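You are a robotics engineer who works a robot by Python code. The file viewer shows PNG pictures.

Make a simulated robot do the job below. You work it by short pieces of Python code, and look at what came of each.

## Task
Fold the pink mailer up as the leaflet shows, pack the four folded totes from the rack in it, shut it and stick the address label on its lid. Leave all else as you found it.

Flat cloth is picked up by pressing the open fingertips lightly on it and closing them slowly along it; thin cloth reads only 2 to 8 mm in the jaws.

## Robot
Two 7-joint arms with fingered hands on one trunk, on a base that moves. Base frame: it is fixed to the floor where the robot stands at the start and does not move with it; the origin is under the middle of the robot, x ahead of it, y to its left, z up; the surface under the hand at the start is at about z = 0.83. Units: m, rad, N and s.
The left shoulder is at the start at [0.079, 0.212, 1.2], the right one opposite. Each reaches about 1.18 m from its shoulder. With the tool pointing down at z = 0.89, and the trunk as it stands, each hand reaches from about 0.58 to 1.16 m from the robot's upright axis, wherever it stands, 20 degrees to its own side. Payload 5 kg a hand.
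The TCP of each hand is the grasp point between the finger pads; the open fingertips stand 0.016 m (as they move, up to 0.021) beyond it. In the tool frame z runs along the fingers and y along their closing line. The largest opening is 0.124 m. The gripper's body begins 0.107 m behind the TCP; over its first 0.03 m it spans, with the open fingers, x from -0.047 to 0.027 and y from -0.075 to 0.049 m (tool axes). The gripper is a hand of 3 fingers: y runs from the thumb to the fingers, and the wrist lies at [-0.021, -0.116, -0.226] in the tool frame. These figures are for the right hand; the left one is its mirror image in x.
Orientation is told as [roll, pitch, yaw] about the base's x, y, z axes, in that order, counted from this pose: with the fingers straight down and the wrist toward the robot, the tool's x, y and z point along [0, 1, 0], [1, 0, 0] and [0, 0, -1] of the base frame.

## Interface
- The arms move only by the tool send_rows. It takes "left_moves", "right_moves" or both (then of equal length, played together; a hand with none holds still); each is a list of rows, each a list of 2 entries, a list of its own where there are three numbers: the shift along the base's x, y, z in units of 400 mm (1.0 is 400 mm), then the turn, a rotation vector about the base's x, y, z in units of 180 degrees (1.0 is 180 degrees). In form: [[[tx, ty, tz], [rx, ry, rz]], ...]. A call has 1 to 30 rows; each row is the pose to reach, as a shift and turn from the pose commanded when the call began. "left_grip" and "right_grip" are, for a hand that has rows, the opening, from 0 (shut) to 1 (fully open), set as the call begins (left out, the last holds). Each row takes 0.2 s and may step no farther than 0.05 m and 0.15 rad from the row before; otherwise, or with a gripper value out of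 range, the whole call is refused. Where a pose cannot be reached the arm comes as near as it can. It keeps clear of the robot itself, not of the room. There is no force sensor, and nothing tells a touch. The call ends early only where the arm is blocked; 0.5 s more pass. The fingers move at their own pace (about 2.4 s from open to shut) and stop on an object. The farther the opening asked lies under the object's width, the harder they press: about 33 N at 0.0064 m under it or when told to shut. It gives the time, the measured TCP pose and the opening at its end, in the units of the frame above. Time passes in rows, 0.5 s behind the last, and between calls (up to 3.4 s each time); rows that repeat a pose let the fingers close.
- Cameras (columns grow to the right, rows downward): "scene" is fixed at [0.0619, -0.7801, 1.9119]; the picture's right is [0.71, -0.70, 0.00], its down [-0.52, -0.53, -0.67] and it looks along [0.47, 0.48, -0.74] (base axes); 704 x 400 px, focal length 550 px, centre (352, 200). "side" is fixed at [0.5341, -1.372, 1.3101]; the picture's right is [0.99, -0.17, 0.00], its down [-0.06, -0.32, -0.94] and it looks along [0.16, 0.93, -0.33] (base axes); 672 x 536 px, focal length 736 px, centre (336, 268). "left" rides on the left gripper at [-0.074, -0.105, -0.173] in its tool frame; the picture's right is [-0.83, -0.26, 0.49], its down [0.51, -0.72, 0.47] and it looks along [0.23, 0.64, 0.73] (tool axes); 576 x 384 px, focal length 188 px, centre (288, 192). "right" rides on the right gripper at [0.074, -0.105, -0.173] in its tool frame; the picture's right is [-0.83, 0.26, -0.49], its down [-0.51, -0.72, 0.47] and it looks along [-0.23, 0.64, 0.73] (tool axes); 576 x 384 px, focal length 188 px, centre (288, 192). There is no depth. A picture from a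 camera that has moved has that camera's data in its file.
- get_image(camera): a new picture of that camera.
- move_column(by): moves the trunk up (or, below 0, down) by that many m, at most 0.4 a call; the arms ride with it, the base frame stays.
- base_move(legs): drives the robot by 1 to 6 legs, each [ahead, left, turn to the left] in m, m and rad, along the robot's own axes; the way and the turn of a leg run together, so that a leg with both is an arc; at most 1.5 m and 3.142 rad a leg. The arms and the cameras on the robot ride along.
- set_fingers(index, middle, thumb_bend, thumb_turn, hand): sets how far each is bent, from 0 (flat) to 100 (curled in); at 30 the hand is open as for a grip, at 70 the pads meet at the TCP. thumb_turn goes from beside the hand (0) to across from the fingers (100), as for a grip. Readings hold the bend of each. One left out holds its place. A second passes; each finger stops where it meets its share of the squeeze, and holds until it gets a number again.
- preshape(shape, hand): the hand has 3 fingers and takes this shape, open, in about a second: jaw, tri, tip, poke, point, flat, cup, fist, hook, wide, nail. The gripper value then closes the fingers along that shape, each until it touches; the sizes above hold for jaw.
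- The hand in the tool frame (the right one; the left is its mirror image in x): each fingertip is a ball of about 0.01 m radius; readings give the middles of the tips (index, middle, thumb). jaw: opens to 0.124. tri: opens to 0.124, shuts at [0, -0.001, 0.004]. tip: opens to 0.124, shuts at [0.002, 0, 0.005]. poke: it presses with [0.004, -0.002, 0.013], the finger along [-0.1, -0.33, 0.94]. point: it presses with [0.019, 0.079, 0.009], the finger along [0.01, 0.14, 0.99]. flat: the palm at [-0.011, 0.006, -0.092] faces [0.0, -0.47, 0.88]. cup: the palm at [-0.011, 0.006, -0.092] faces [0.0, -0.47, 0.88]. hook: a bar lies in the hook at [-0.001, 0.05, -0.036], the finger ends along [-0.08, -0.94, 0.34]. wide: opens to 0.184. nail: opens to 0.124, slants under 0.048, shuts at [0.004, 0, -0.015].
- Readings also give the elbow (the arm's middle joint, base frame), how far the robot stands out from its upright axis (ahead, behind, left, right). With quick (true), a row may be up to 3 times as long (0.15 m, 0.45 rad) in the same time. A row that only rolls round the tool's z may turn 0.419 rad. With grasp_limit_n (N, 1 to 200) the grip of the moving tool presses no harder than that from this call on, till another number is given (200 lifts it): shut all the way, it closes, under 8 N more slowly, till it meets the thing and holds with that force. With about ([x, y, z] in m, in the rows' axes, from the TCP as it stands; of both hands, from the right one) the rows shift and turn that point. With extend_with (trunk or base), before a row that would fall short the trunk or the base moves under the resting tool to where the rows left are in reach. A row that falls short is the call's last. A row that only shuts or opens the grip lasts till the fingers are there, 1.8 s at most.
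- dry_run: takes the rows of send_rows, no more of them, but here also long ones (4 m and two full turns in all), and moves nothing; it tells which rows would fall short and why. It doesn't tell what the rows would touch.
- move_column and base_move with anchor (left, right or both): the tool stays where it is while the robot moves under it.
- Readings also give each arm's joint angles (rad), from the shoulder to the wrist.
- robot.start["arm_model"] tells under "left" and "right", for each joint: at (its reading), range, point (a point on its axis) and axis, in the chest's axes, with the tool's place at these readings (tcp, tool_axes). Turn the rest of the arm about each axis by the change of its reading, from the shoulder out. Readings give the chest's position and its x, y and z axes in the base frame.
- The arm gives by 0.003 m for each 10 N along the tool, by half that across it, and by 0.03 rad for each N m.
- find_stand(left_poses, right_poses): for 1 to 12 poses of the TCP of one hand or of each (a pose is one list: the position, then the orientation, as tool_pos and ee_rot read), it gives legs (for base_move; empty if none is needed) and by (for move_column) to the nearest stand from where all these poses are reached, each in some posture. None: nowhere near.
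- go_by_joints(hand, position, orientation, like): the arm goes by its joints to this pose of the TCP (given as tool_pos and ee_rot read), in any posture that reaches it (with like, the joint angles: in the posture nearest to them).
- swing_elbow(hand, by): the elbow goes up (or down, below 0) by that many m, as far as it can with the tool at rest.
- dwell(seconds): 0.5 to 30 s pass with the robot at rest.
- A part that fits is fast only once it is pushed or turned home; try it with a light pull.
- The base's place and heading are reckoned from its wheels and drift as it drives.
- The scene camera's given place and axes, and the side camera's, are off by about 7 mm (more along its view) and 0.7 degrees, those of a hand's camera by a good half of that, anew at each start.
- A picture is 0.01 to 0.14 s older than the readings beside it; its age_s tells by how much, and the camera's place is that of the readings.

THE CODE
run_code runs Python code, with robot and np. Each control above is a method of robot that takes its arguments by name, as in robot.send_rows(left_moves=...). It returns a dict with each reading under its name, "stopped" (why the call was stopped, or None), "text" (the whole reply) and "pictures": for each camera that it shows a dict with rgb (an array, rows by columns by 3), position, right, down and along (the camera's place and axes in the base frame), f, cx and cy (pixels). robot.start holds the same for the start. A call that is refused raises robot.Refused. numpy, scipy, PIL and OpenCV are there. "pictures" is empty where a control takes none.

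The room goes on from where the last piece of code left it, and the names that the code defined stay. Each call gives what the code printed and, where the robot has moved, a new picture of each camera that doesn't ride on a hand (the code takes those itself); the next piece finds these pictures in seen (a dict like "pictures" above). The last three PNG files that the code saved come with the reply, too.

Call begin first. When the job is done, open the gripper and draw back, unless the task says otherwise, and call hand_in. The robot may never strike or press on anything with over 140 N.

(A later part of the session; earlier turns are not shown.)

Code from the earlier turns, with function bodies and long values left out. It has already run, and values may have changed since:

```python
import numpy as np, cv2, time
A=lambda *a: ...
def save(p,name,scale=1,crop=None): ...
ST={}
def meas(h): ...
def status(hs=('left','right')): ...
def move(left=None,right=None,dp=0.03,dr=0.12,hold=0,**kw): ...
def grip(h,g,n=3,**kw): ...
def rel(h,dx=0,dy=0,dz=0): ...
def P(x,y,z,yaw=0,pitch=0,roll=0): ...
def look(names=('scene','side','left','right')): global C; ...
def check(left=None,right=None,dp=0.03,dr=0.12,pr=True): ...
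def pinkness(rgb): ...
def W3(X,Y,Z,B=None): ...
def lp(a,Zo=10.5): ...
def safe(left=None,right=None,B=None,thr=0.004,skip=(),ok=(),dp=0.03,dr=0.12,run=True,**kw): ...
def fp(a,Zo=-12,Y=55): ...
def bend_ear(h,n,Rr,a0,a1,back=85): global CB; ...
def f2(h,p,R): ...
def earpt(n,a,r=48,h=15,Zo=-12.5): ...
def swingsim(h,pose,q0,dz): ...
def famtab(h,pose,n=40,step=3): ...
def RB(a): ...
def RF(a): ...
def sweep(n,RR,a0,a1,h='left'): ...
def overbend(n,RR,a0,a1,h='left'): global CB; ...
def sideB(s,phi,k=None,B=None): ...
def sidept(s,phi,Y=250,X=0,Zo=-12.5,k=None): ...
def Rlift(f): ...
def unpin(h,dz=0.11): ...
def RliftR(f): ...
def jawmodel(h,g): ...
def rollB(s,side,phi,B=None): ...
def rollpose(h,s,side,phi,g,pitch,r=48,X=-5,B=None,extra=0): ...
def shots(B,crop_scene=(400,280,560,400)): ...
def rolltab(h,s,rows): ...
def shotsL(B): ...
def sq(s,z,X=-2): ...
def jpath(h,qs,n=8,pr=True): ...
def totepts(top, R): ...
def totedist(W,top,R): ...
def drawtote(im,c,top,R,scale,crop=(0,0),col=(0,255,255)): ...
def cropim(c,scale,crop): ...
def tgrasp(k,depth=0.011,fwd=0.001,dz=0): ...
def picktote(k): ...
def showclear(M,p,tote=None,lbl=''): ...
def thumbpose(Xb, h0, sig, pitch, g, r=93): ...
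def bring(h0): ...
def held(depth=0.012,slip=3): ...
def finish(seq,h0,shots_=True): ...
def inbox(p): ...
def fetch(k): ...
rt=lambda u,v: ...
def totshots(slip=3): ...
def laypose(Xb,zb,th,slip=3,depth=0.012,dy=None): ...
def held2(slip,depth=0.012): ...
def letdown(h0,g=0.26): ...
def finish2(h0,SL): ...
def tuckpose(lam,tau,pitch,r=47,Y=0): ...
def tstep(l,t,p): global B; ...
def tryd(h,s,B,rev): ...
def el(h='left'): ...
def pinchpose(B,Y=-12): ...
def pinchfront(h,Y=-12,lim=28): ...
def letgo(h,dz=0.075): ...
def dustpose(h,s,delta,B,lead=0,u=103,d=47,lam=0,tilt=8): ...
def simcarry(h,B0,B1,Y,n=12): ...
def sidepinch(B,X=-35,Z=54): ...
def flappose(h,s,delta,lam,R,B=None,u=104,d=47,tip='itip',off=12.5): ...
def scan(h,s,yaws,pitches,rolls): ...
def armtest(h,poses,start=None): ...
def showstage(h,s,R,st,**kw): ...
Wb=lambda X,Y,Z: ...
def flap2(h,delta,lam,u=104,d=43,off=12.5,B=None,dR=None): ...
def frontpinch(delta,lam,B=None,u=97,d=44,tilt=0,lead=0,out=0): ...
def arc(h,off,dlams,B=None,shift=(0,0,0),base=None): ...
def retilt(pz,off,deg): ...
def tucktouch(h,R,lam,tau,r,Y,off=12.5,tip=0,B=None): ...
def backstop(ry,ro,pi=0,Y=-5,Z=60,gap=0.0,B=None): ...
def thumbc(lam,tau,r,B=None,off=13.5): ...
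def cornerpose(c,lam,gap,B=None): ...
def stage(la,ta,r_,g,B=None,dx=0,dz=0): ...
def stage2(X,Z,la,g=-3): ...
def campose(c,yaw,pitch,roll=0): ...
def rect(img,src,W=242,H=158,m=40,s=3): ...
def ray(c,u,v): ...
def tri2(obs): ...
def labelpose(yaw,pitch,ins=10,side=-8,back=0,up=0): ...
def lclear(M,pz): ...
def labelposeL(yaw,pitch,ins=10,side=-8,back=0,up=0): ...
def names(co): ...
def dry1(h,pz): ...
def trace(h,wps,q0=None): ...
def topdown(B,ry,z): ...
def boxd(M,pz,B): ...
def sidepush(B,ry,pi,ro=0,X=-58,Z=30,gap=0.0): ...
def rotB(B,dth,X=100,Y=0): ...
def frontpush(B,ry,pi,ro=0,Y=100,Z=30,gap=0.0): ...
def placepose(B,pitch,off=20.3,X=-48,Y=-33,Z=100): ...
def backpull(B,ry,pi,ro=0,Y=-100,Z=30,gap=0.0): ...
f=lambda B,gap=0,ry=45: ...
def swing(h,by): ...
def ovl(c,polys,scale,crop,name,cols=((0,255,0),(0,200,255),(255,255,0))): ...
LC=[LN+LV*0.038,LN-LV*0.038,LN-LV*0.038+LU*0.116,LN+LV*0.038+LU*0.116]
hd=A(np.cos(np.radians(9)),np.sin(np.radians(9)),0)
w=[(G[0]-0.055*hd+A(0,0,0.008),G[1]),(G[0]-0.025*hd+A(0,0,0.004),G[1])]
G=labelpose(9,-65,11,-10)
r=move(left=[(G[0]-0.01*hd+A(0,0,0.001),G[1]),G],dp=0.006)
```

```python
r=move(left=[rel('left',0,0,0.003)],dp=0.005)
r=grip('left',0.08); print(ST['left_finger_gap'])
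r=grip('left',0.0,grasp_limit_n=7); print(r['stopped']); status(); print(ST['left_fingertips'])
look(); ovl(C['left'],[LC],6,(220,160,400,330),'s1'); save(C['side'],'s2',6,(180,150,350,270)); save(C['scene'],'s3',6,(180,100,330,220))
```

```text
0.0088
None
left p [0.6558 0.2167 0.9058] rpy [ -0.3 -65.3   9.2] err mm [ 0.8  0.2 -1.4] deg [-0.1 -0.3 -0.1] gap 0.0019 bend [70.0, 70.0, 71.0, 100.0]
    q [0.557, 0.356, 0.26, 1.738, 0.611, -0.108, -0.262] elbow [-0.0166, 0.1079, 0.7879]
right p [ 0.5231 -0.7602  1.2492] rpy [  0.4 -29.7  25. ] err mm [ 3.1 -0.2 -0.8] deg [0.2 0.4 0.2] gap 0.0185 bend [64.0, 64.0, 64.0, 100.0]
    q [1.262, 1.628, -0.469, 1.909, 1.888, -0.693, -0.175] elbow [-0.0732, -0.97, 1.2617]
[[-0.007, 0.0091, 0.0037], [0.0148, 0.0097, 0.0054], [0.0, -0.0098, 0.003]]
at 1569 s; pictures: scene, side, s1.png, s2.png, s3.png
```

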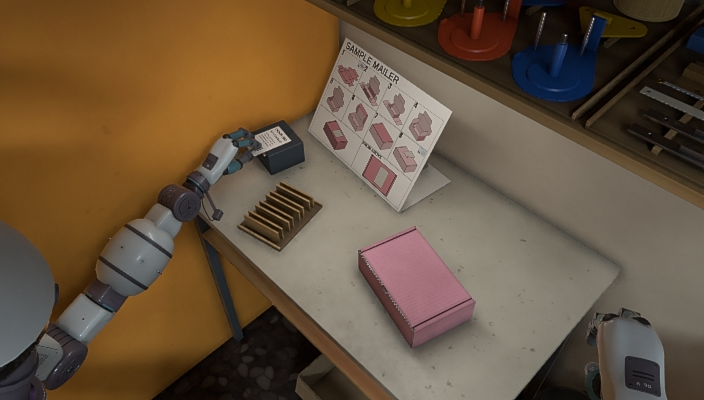

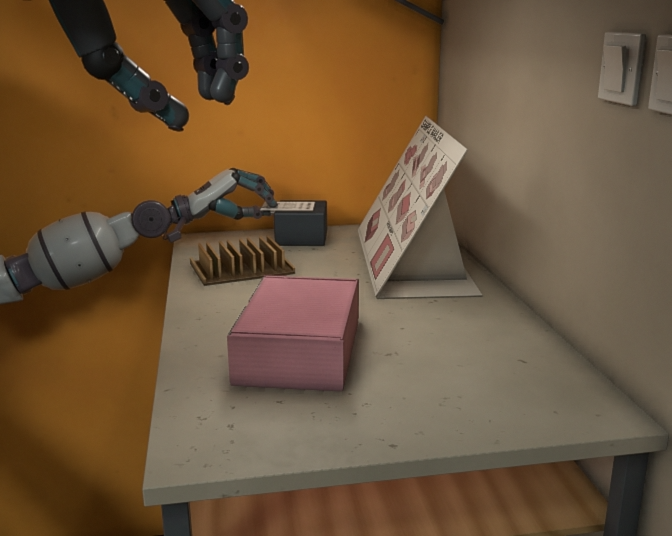

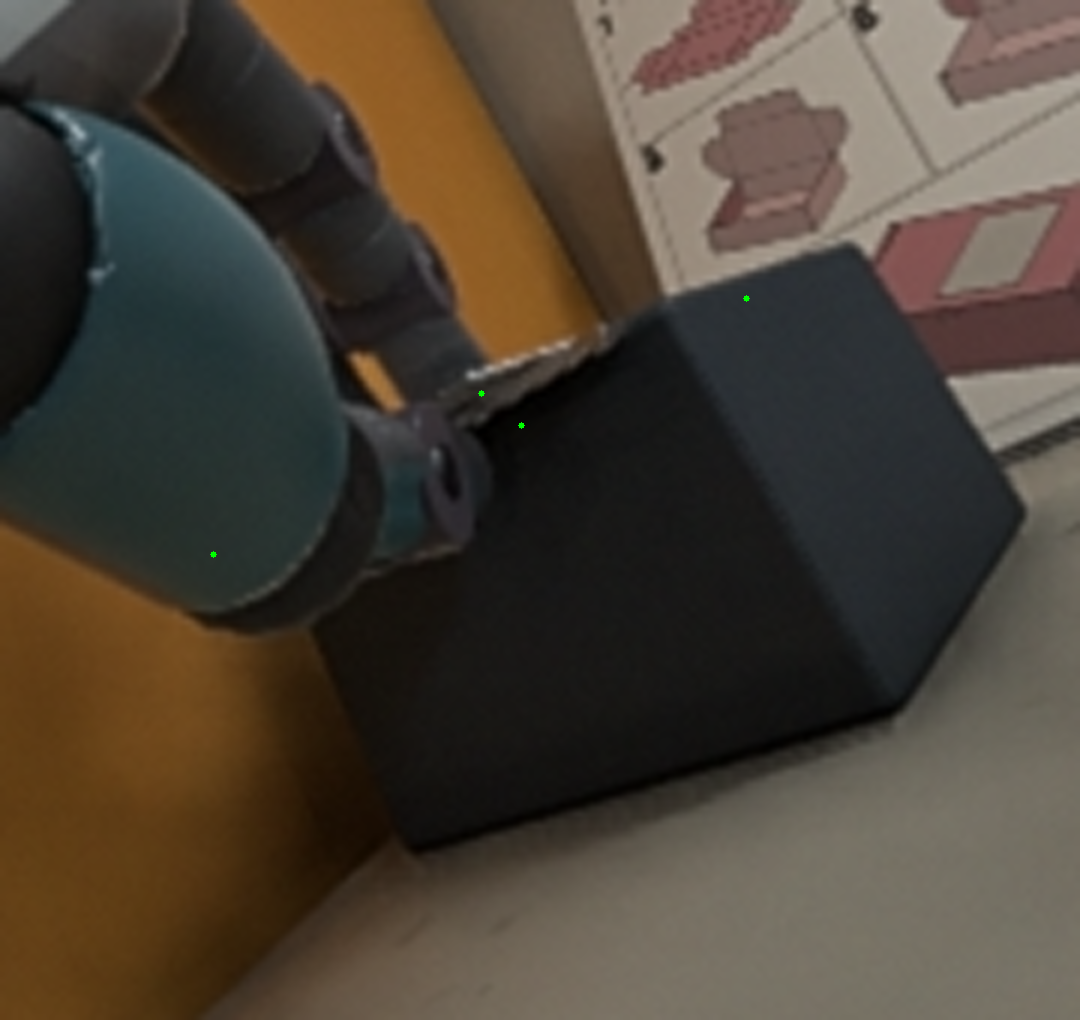

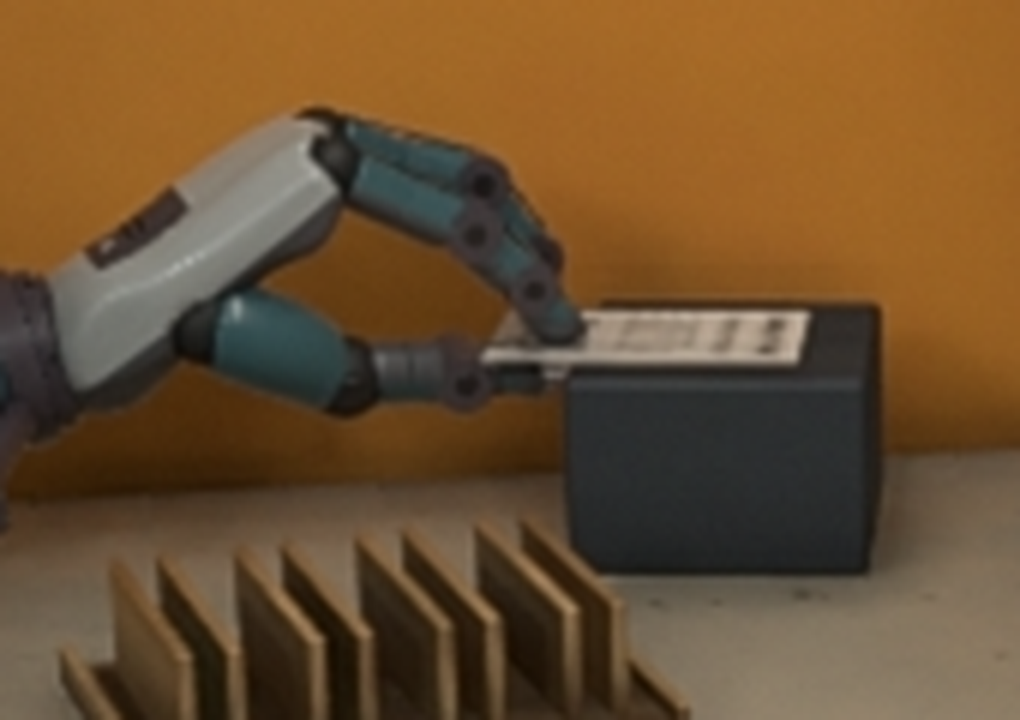

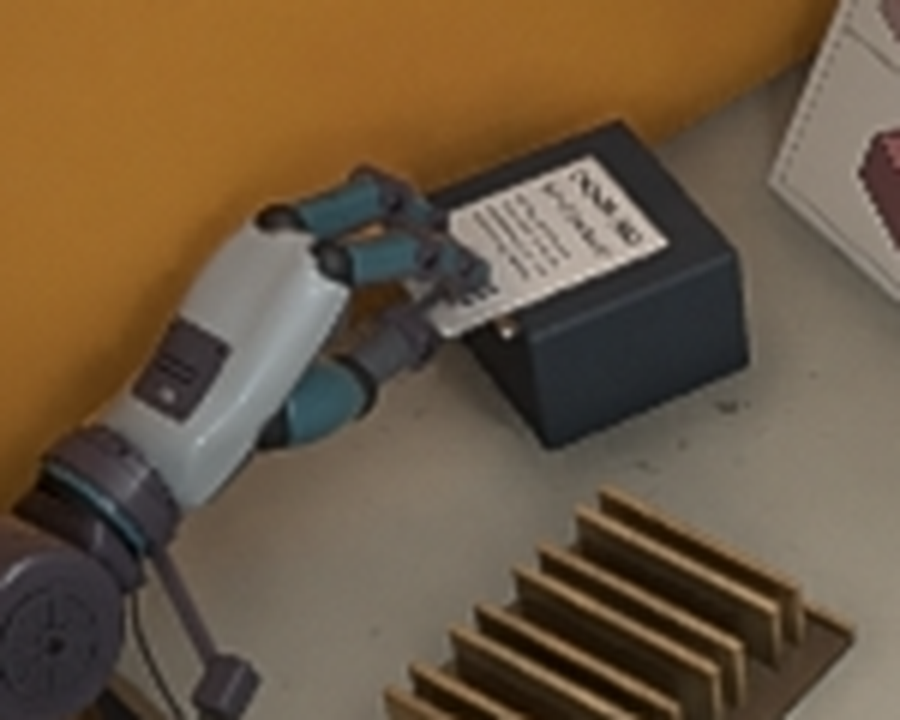

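```python
GR0=meas('left')
r=move(left=[rel('left',0,0,0.012)],dp=0.003); print(r['stopped']); status(); print(ST['left_fingertips'])
look(); ovl(C['left'],[LC],6,(220,160,400,330),'s1'); save(C['side'],'s2',6,(180,150,350,270)); save(C['scene'],'s3',6,(180,100,330,220))
```

```text
None
left p [0.6558 0.216  0.9197] rpy [ -0.3 -65.1   9.2] err mm [ 0.8 -0.5  0.5] deg [-0.1 -0.2 -0.1] gap 0.0016 bend [70.0, 70.0, 71.0, 100.0]
    q [0.567, 0.349, 0.274, 1.758, 0.604, -0.141, -0.258] elbow [-0.0128, 0.1035, 0.79]
right p [ 0.5231 -0.7602  1.2493] rpy [  0.4 -29.7  25. ] err mm [ 3.1 -0.2 -0.7] deg [0.2 0.4 0.2] gap 0.0185 bend [64.0, 64.0, 64.0, 100.0]
    q [1.262, 1.628, -0.469, 1.909, 1.888, -0.693, -0.175] elbow [-0.0732, -0.97, 1.2617]
[[-0.007, 0.0091, 0.0037], [0.0151, 0.0086, 0.0051], [0.0, -0.0098, 0.003]]
at 1570 s; pictures: scene, side, s1.png, s2.png, s3.png
```

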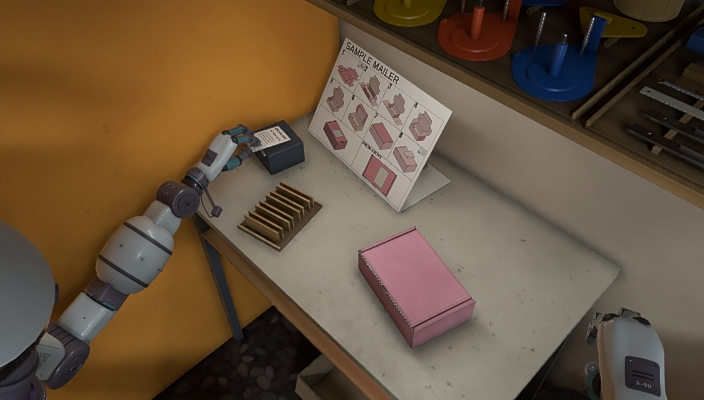

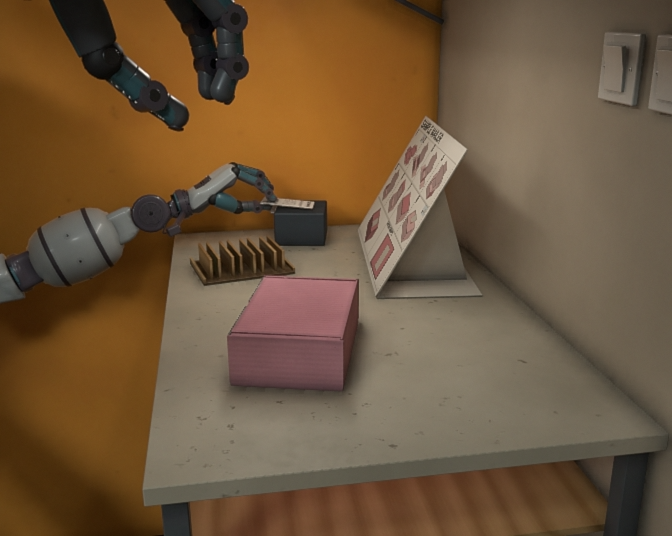

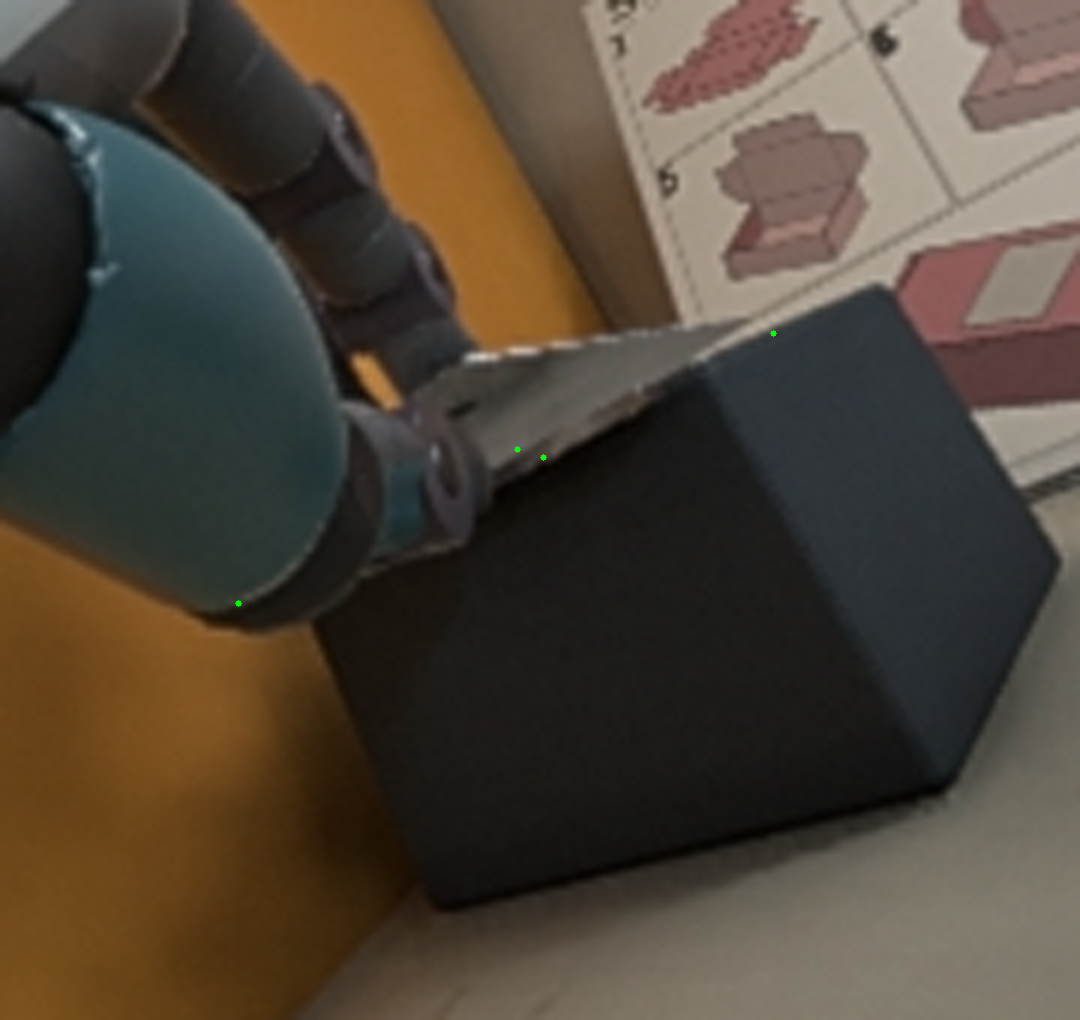

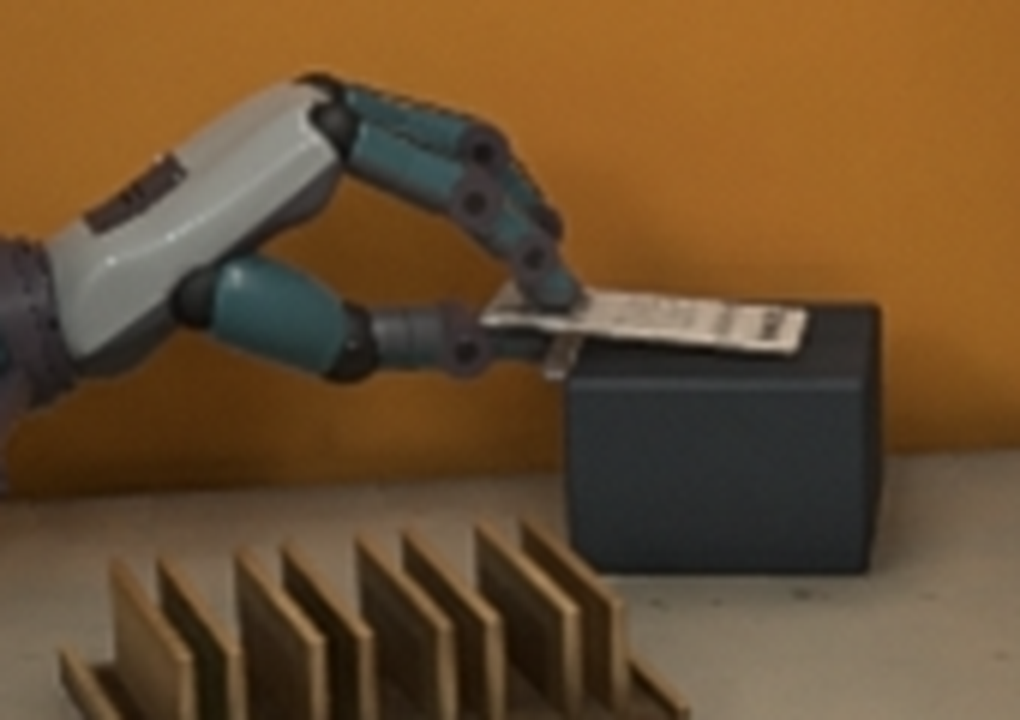

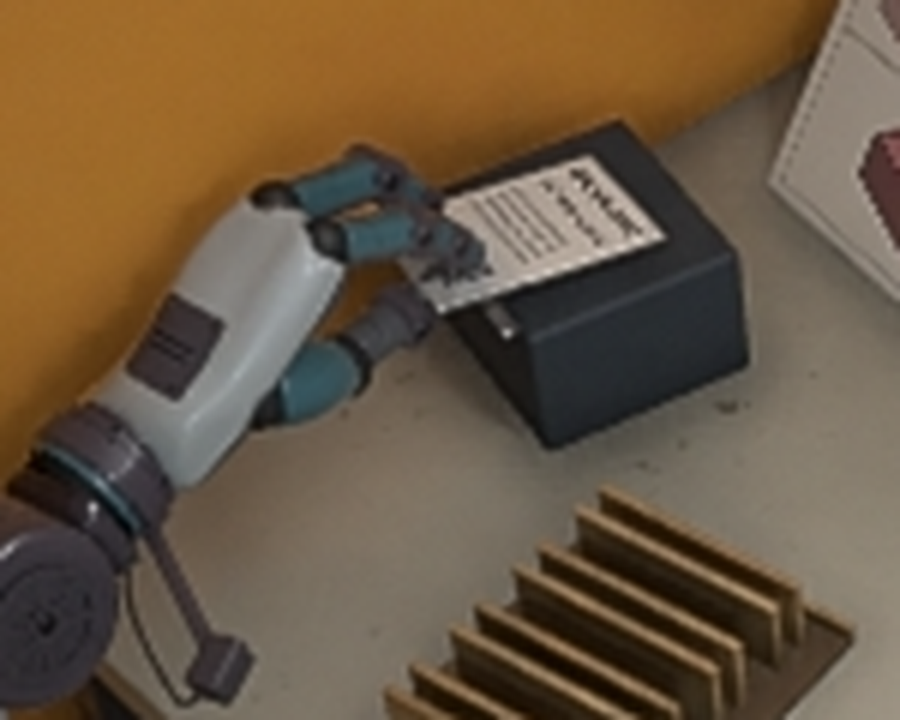

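```python
r=move(left=[rel('left',-0.002,0,0.045)],dp=0.004); print(r['stopped']); status(); print(ST['left_fingertips'])
look(); ovl(C['left'],[LC],6,(220,160,400,330),'s1'); save(C['side'],'s2',6,(180,130,350,250)); save(C['scene'],'s3',6,(180,90,330,210))
```

```text
None
left p [0.6535 0.2162 0.9651] rpy [ -0.2 -65.1   9.2] err mm [ 0.5 -0.3  0.9] deg [-0.1 -0.1  0.1] gap 0.0012 bend [71.0, 71.0, 70.0, 100.0]
    q [0.604, 0.328, 0.316, 1.827, 0.571, -0.257, -0.244] elbow [-0.0004, 0.0969, 0.788]
right p [ 0.523  -0.7602  1.2493] rpy [  0.4 -29.7  25. ] err mm [ 3.  -0.2 -0.7] deg [0.2 0.4 0.2] gap 0.0185 bend [64.0, 64.0, 64.0, 100.0]
    q [1.262, 1.628, -0.469, 1.909, 1.888, -0.693, -0.175] elbow [-0.0732, -0.97, 1.2617]
[[-0.0081, 0.0068, 0.0039], [0.0146, 0.008, 0.0044], [0.0, -0.0098, 0.003]]
at 1572 s; pictures: scene, side, s1.png, s2.png, s3.png
```

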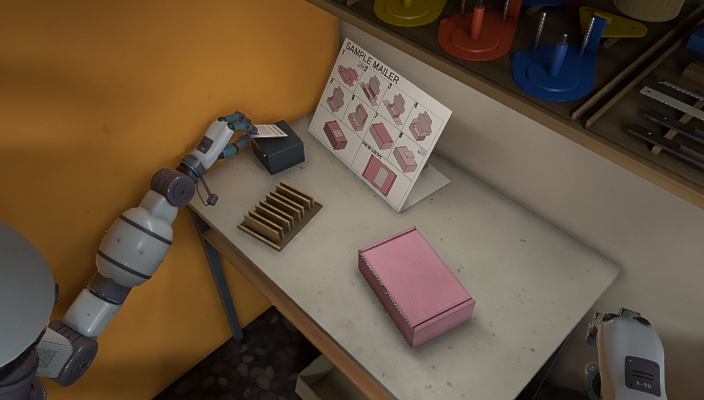

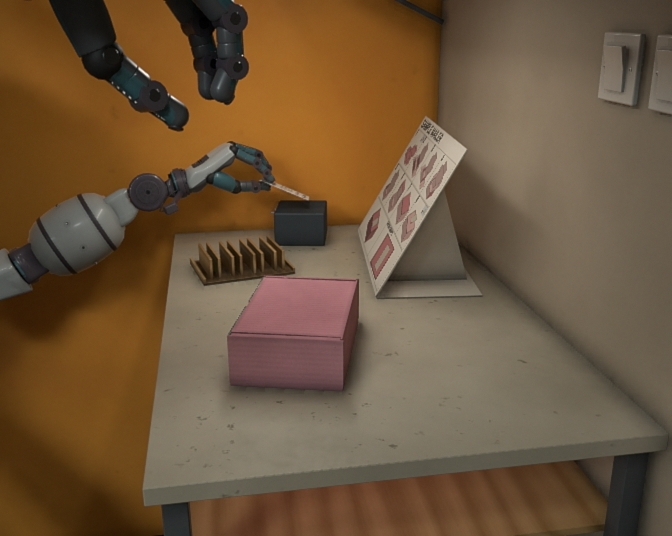

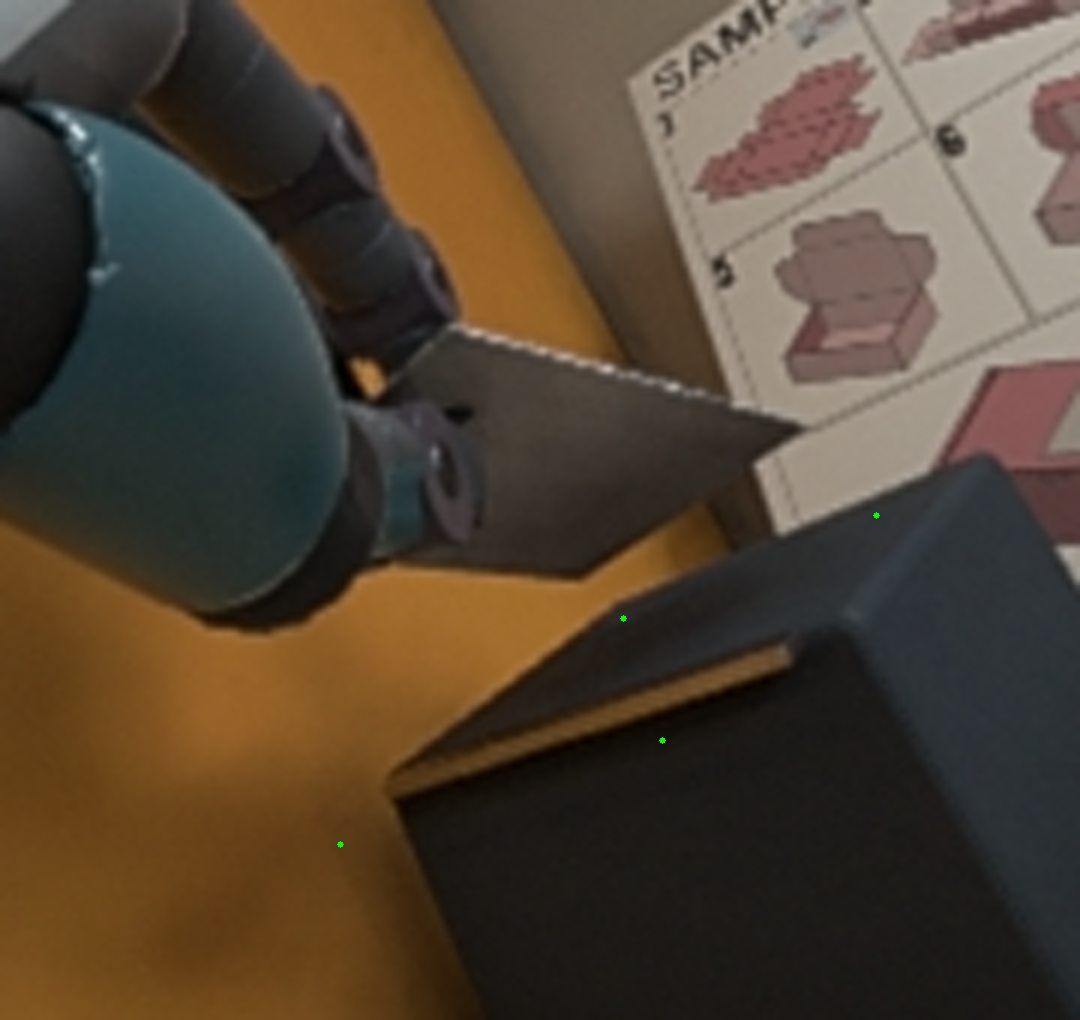

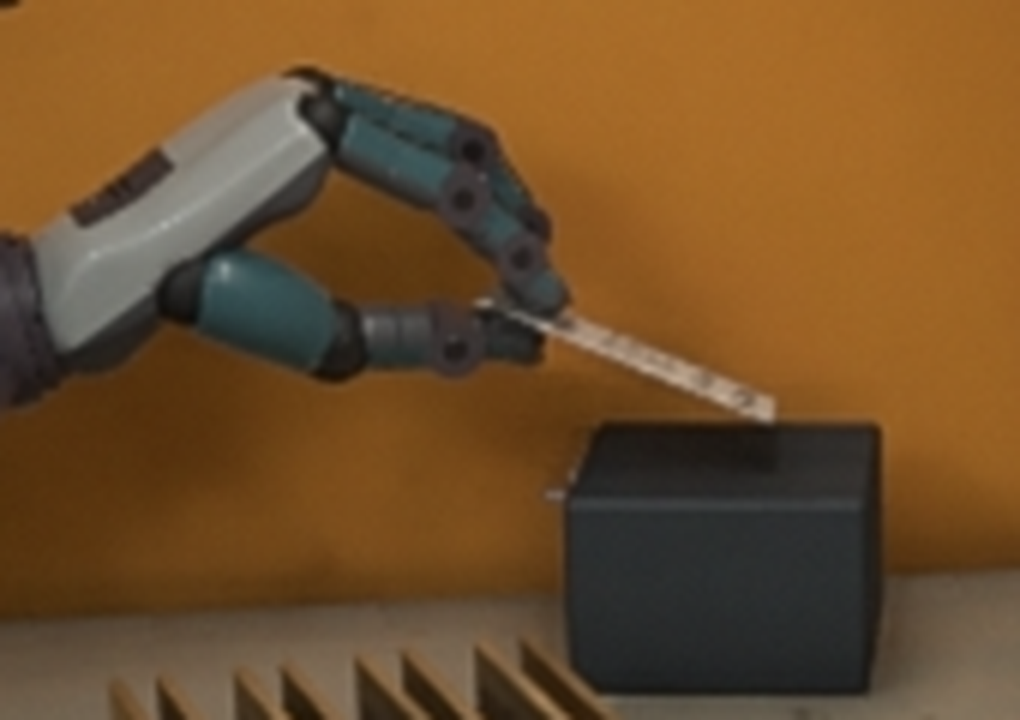

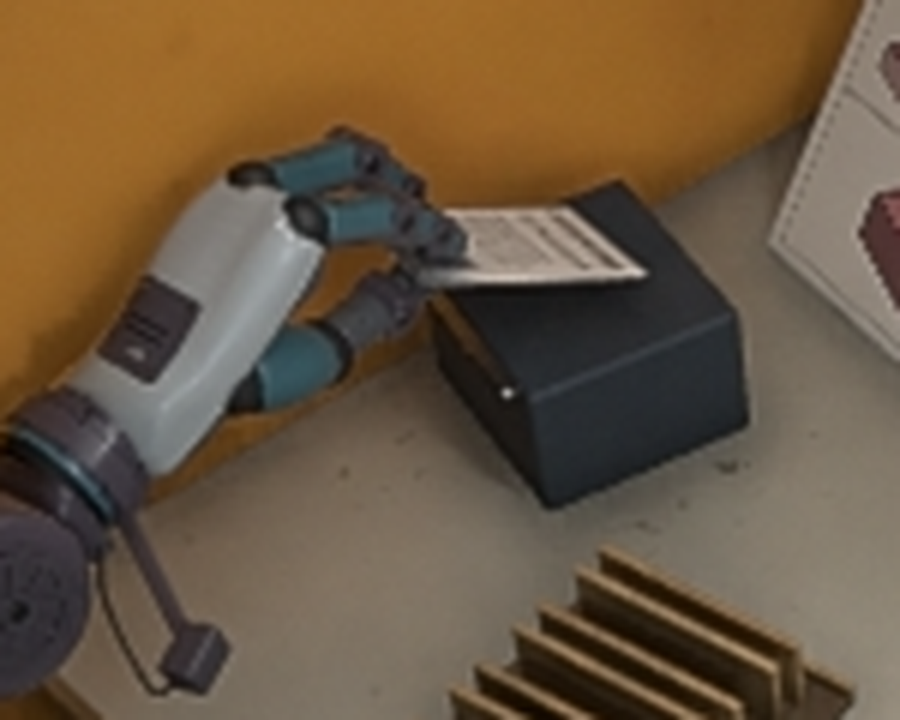

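```python
w=[P(0.64,0.19,1.02,9,-66,0),P(0.61,0.03,1.03,6,-68,0),P(0.60,-0.18,1.03,4,-70,0),P(0.59,-0.37,1.02,4,-72,0)]
trace('left',w)
r=safe(left=w[:2],dp=0.015,dr=0.05); print(r['stopped']); status(); print(ST['left_fingertips'])
look(); save(C['left'],'s1',4,(200,130,440,330))
trace('left',w[2:])
```

```text
1 [0.64 0.19 1.02] q [ 0.64  0.25  0.35  1.95  0.5  -0.39 -0.24] elbow [0.02 0.06 0.78] wrist [0.39 0.17 1.01] err 0.000 m 0.56
2 [0.61 0.03 1.03] q [ 0.59 -0.01  0.23  2.14  0.31 -0.43 -0.29] elbow [ 0.   -0.07  0.76] wrist [0.36 0.02 1.01] err 0.000 m 0.37
3 [ 0.6  -0.18  1.03] q [ 0.52 -0.37 -0.02  2.15  0.03 -0.3  -0.41] elbow [-0.04 -0.24  0.79] wrist [ 0.35 -0.18  1.  ] err 0.000 m 0.03
4 [ 0.59 -0.37  1.02] q [ 0.5  -0.37 -0.41  1.95 -1.46 -0.34  0.95] elbow [-0.05 -0.26  0.79] wrist [ 0.34 -0.37  0.98] err 0.000 m 0.03
left all clear
None
left p [0.6099 0.0289 1.0306] rpy [ -0.3 -68.    6.9] err mm [-0.1 -1.1  0.6] deg [-0.1  0.   0.6] gap 0.001 bend [71.0, 71.0, 70.0, 100.0]
    q [0.599, -0.035, 0.241, 2.143, 0.314, -0.44, -0.311] elbow [0.0044, -0.0785, 0.762]
right p [ 0.5232 -0.7599  1.2475] rpy [  0.4 -29.7  25. ] err mm [ 3.2  0.1 -2.5] deg [0.2 0.4 0.2] gap 0.0185 bend [64.0, 64.0, 64.0, 100.0]
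    q [1.26, 1.628, -0.469, 1.909, 1.888, -0.693, -0.175] elbow [-0.0732, -0.97, 1.2617]
[[-0.0078, 0.0053, 0.0029], [0.0152, 0.007, 0.0037], [-0.0008, -0.0116, 0.004]]
1 [ 0.6  -0.18  1.03] q [ 0.51 -0.37 -0.02  2.14  0.04 -0.3  -0.42] elbow [-0.04 -0.24  0.79] wrist [ 0.35 -0.18  1.  ] err 0.000 m 0.03
2 [ 0.59 -0.37  1.02] q [ 0.5  -0.37 -0.41  1.95 -1.47 -0.34  0.95] elbow [-0.05 -0.26  0.79] wrist [ 0.34 -0.37  0.98] err 0.000 m 0.03
at 1576 s; pictures: scene, side, s1.png
```

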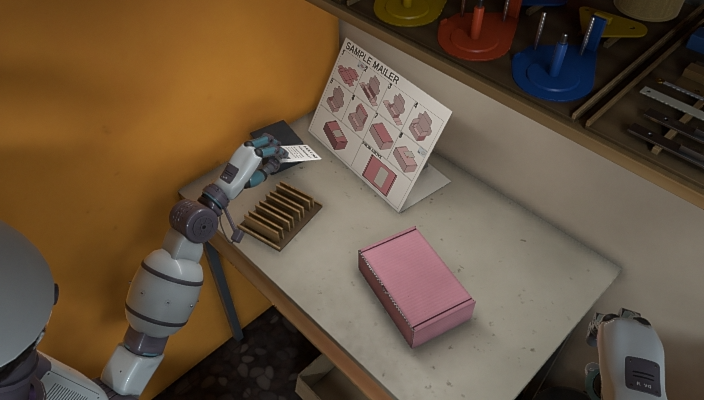

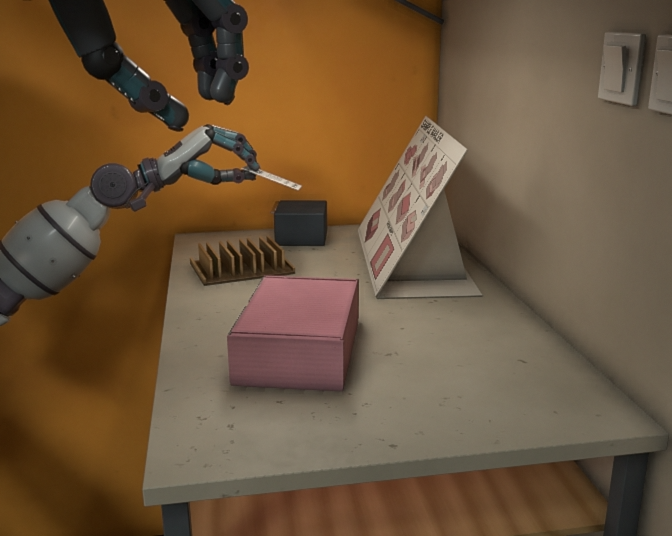

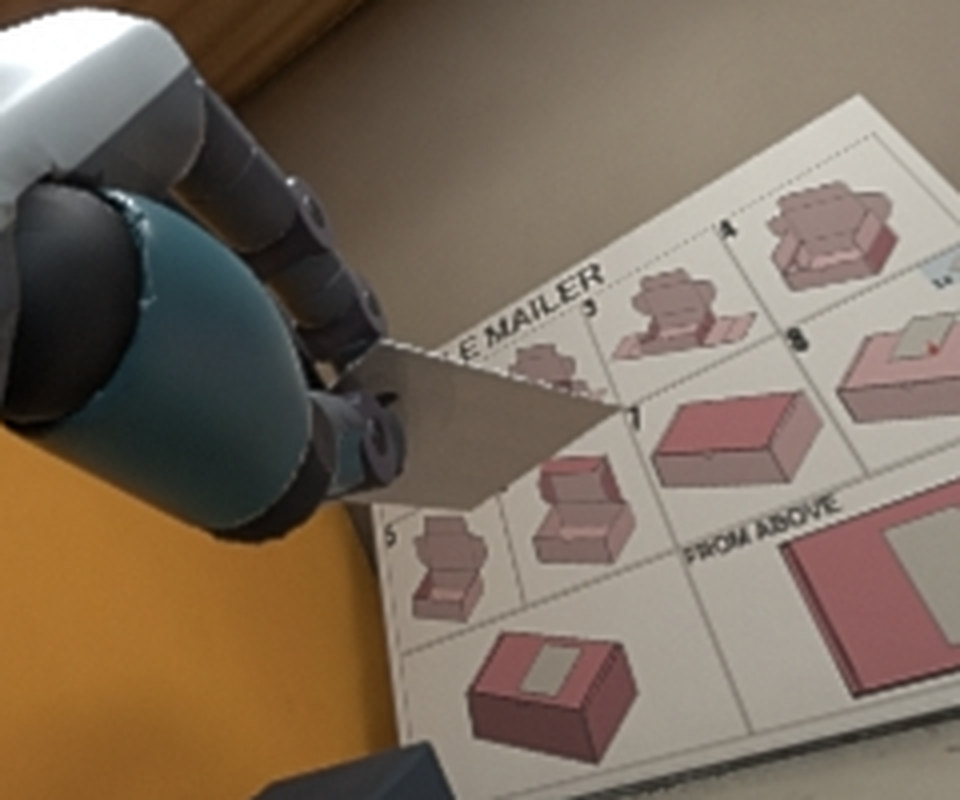

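```python
r=swing('left',0.012); status(); print(ST['left_fingertips']); trace('left',w[2:])
```

```text
None elbow [ 0.022 -0.14   0.772] tcp err [ 1.4 -0.2  1.9]
left p [0.6114 0.0298 1.0319] rpy [ -0.5 -68.    6.7] err mm [ 1.4 -0.2  1.9] deg [-0.2 -0.   0.3] gap 0.0009 bend [71.0, 71.0, 70.0, 100.0]
    q [0.642, -0.178, 0.342, 2.142, 0.536, -0.506, -0.639] elbow [0.0218, -0.1403, 0.7725]
right p [ 0.5234 -0.7598  1.2477] rpy [  0.4 -29.7  25. ] err mm [ 3.4  0.2 -2.3] deg [0.2 0.4 0.2] gap 0.0185 bend [64.0, 64.0, 64.0, 100.0]
    q [1.26, 1.628, -0.471, 1.911, 1.888, -0.691, -0.175] elbow [-0.0734, -0.9719, 1.2614]
[[-0.0078, 0.0053, 0.0029], [0.0152, 0.007, 0.0037], [-0.0008, -0.0116, 0.004]]
1 [ 0.6  -0.18  1.03] q [ 0.51 -0.37 -0.02  2.14  0.04 -0.3  -0.42] elbow [-0.04 -0.24  0.79] wrist [ 0.35 -0.18  1.  ] err 0.000 m 0.03
2 [ 0.59 -0.37  1.02] q [ 0.5  -0.37 -0.41  1.95 -1.47 -0.34  0.95] elbow [-0.05 -0.26  0.79] wrist [ 0.34 -0.37  0.98] err 0.000 m 0.03
at 1577 s; pictures: scene, side
```

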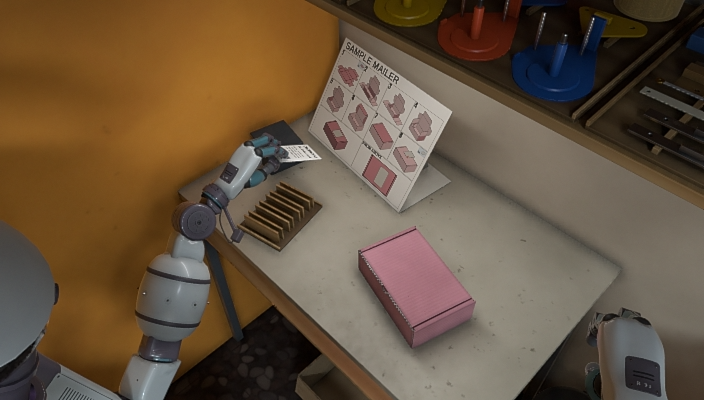

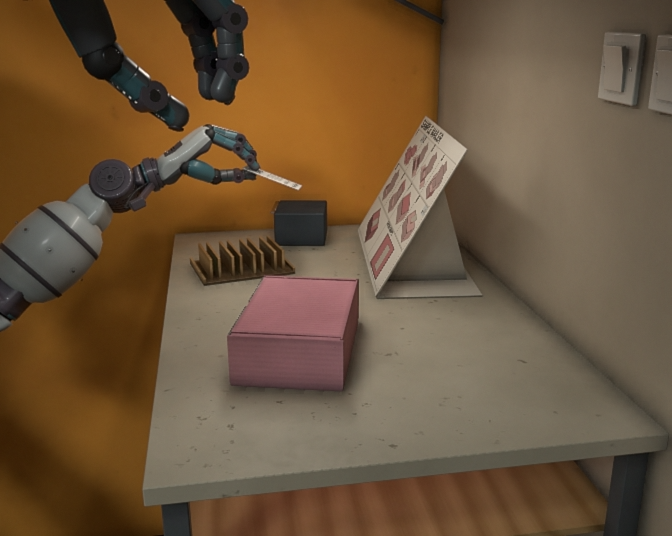

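```python
r=swing('left',-0.03)
r=safe(left=[rel('left',0,0.05,0)],dp=0.015,dr=0.05); print(np.round(ST['left_elbow'],3))
r=swing('left',0.008); status()
```

```text
None elbow [ 0.013 -0.119  0.766] tcp err [ 1.4 -0.6  1.7]
left all clear
[ 0.002 -0.036  0.761]
None elbow [-0.011  0.013  0.766] tcp err [ 0.3 -0.3 -1.4]
left p [0.6103 0.0797 1.0286] rpy [  0.2 -68.2   6.1] err mm [ 0.3 -0.3 -1.4] deg [ 0.1 -0.2  0.3] gap 0.0009 bend [71.0, 71.0, 70.0, 100.0]
    q [0.571, 0.154, 0.234, 2.107, 0.258, -0.386, -0.08] elbow [-0.0106, 0.0129, 0.7665]
right p [ 0.5234 -0.7597  1.2474] rpy [  0.4 -29.7  25. ] err mm [ 3.4  0.3 -2.6] deg [0.2 0.4 0.2] gap 0.0185 bend [64.0, 64.0, 64.0, 100.0]
    q [1.26, 1.628, -0.471, 1.909, 1.888, -0.691, -0.176] elbow [-0.0726, -0.9711, 1.2638]
at 1580 s; pictures: scene, side
```

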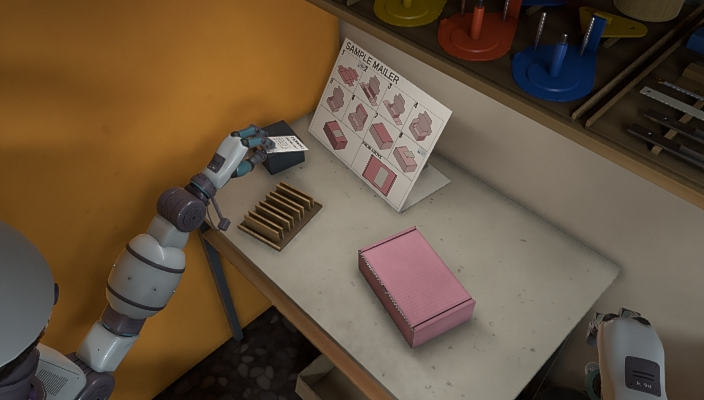

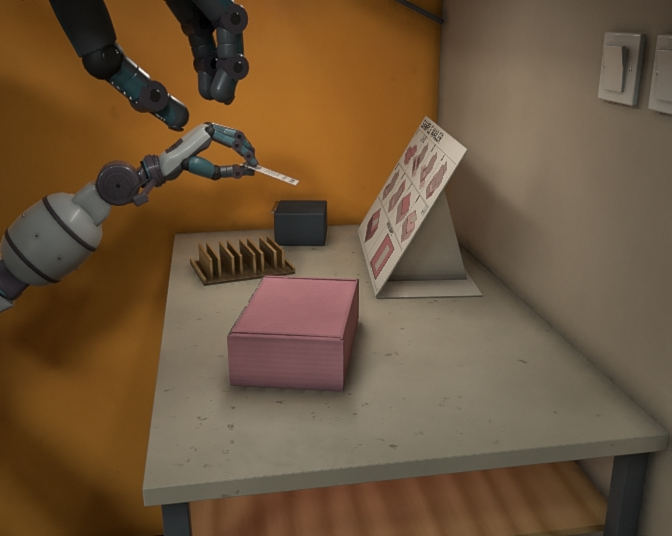

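```python
r=swing('left',0.028)
w=[P(0.60,-0.05,1.03,5,-69,0),P(0.60,-0.18,1.03,4,-70,0),P(0.59,-0.37,1.02,4,-72,0)]
trace('left',w)
r=safe(left=w[:2],dp=0.015,dr=0.05); print(r['stopped']); status(); print(ST['left_fingertips'])
trace('left',w[2:])
```

```text
None elbow [-0.028  0.102  0.788] tcp err [ 0.2 -0.4 -1.7]
1 [ 0.6  -0.05  1.03] q [ 0.54  0.14 -0.04  2.18 -0.38 -0.43  0.45] elbow [-0.02 -0.    0.76] wrist [ 0.35 -0.05  1.  ] err 0.000 m 0.33
2 [ 0.6  -0.18  1.03] q [ 0.54 -0.12 -0.17  2.14 -0.59 -0.38  0.38] elbow [-0.02 -0.13  0.76] wrist [ 0.35 -0.18  1.  ] err 0.000 m 0.28
3 [ 0.59 -0.37  1.02] q [ 0.5  -0.37 -0.41  1.95 -1.47 -0.34  0.95] elbow [-0.05 -0.26  0.79] wrist [ 0.34 -0.37  0.98] err 0.000 m 0.03
left all clear
None
left p [ 0.6007 -0.1804  1.0297] rpy [  0.3 -69.8   4. ] err mm [ 0.7 -0.4 -0.3] deg [0.1 0.2 0.3] gap 0.0 bend [71.0, 71.0, 70.0, 100.0]
    q [0.565, -0.016, -0.244, 2.145, -0.747, -0.461, 0.6] elbow [-0.0132, -0.0883, 0.7577]
right p [ 0.5233 -0.7596  1.2473] rpy [  0.4 -29.6  25. ] err mm [ 3.3  0.4 -2.7] deg [0.1 0.5 0.2] gap 0.0185 bend [64.0, 64.0, 64.0, 100.0]
    q [1.262, 1.628, -0.469, 1.909, 1.888, -0.693, -0.175] elbow [-0.0733, -0.971, 1.2628]
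[[-0.0083, 0.0053, 0.0039], [0.016, 0.0066, 0.0042], [-0.0004, -0.011, 0.0044]]
1 [ 0.59 -0.37  1.02] q [ 0.5  -0.37 -0.41  1.95 -1.47 -0.34  0.95] elbow [-0.05 -0.26  0.79] wrist [ 0.34 -0.37  0.98] err 0.000 m 0.03
at 1586 s; pictures: scene, side
```

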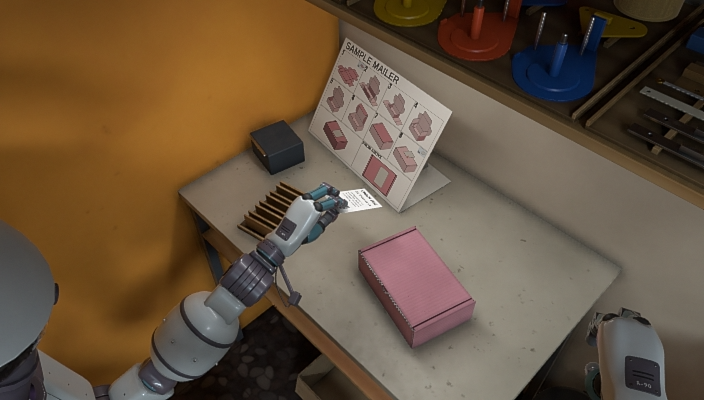

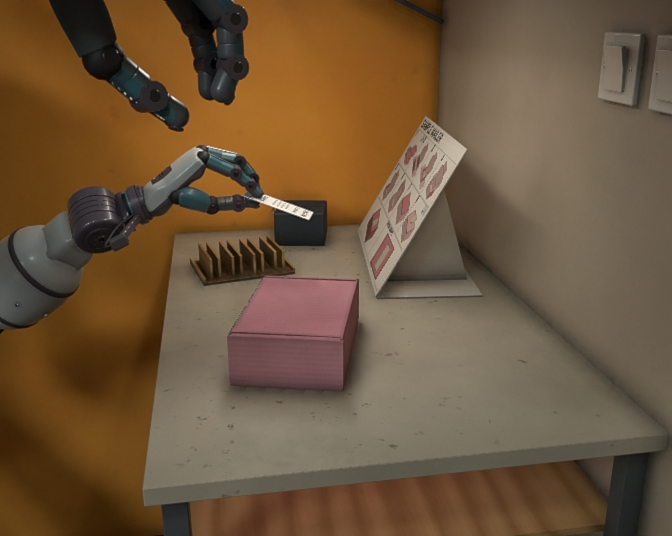

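```python
y0=ST['left_elbow'][1]; r=swing('left',0.005)
if ST['left_elbow'][1]>y0+0.01:
    r=swing('left',0.03)
    trace('left',w[2:])
    r=safe(left=w[2:],dp=0.015,dr=0.05); print(r['stopped'])
status(); print(ST['left_fingertips'])
look(); save(C['left'],'s1',4,(200,130,440,330)); save(C['scene'],'s2',6,(320,180,490,350)); save(C['side'],'s3',5,(200,160,400,350))
```

```text
None elbow [-0.012 -0.087  0.758] tcp err [ 0.8 -0.3 -0.1]
left p [ 0.6008 -0.1803  1.0299] rpy [  0.2 -69.8   4. ] err mm [ 0.8 -0.3 -0.1] deg [0.  0.2 0.2] gap 0.0 bend [71.0, 71.0, 70.0, 100.0]
    q [0.565, -0.014, -0.244, 2.145, -0.744, -0.461, 0.6] elbow [-0.0125, -0.0868, 0.7575]
right p [ 0.5233 -0.7595  1.2476] rpy [  0.4 -29.7  25. ] err mm [ 3.3  0.5 -2.4] deg [0.2 0.4 0.2] gap 0.0185 bend [64.0, 64.0, 64.0, 100.0]
    q [1.262, 1.628, -0.469, 1.909, 1.888, -0.693, -0.175] elbow [-0.0733, -0.971, 1.2628]
[[-0.0083, 0.0053, 0.0039], [0.016, 0.0066, 0.0042], [-0.0004, -0.011, 0.0044]]
at 1586 s; pictures: scene, side, s1.png, s2.png, s3.png
```

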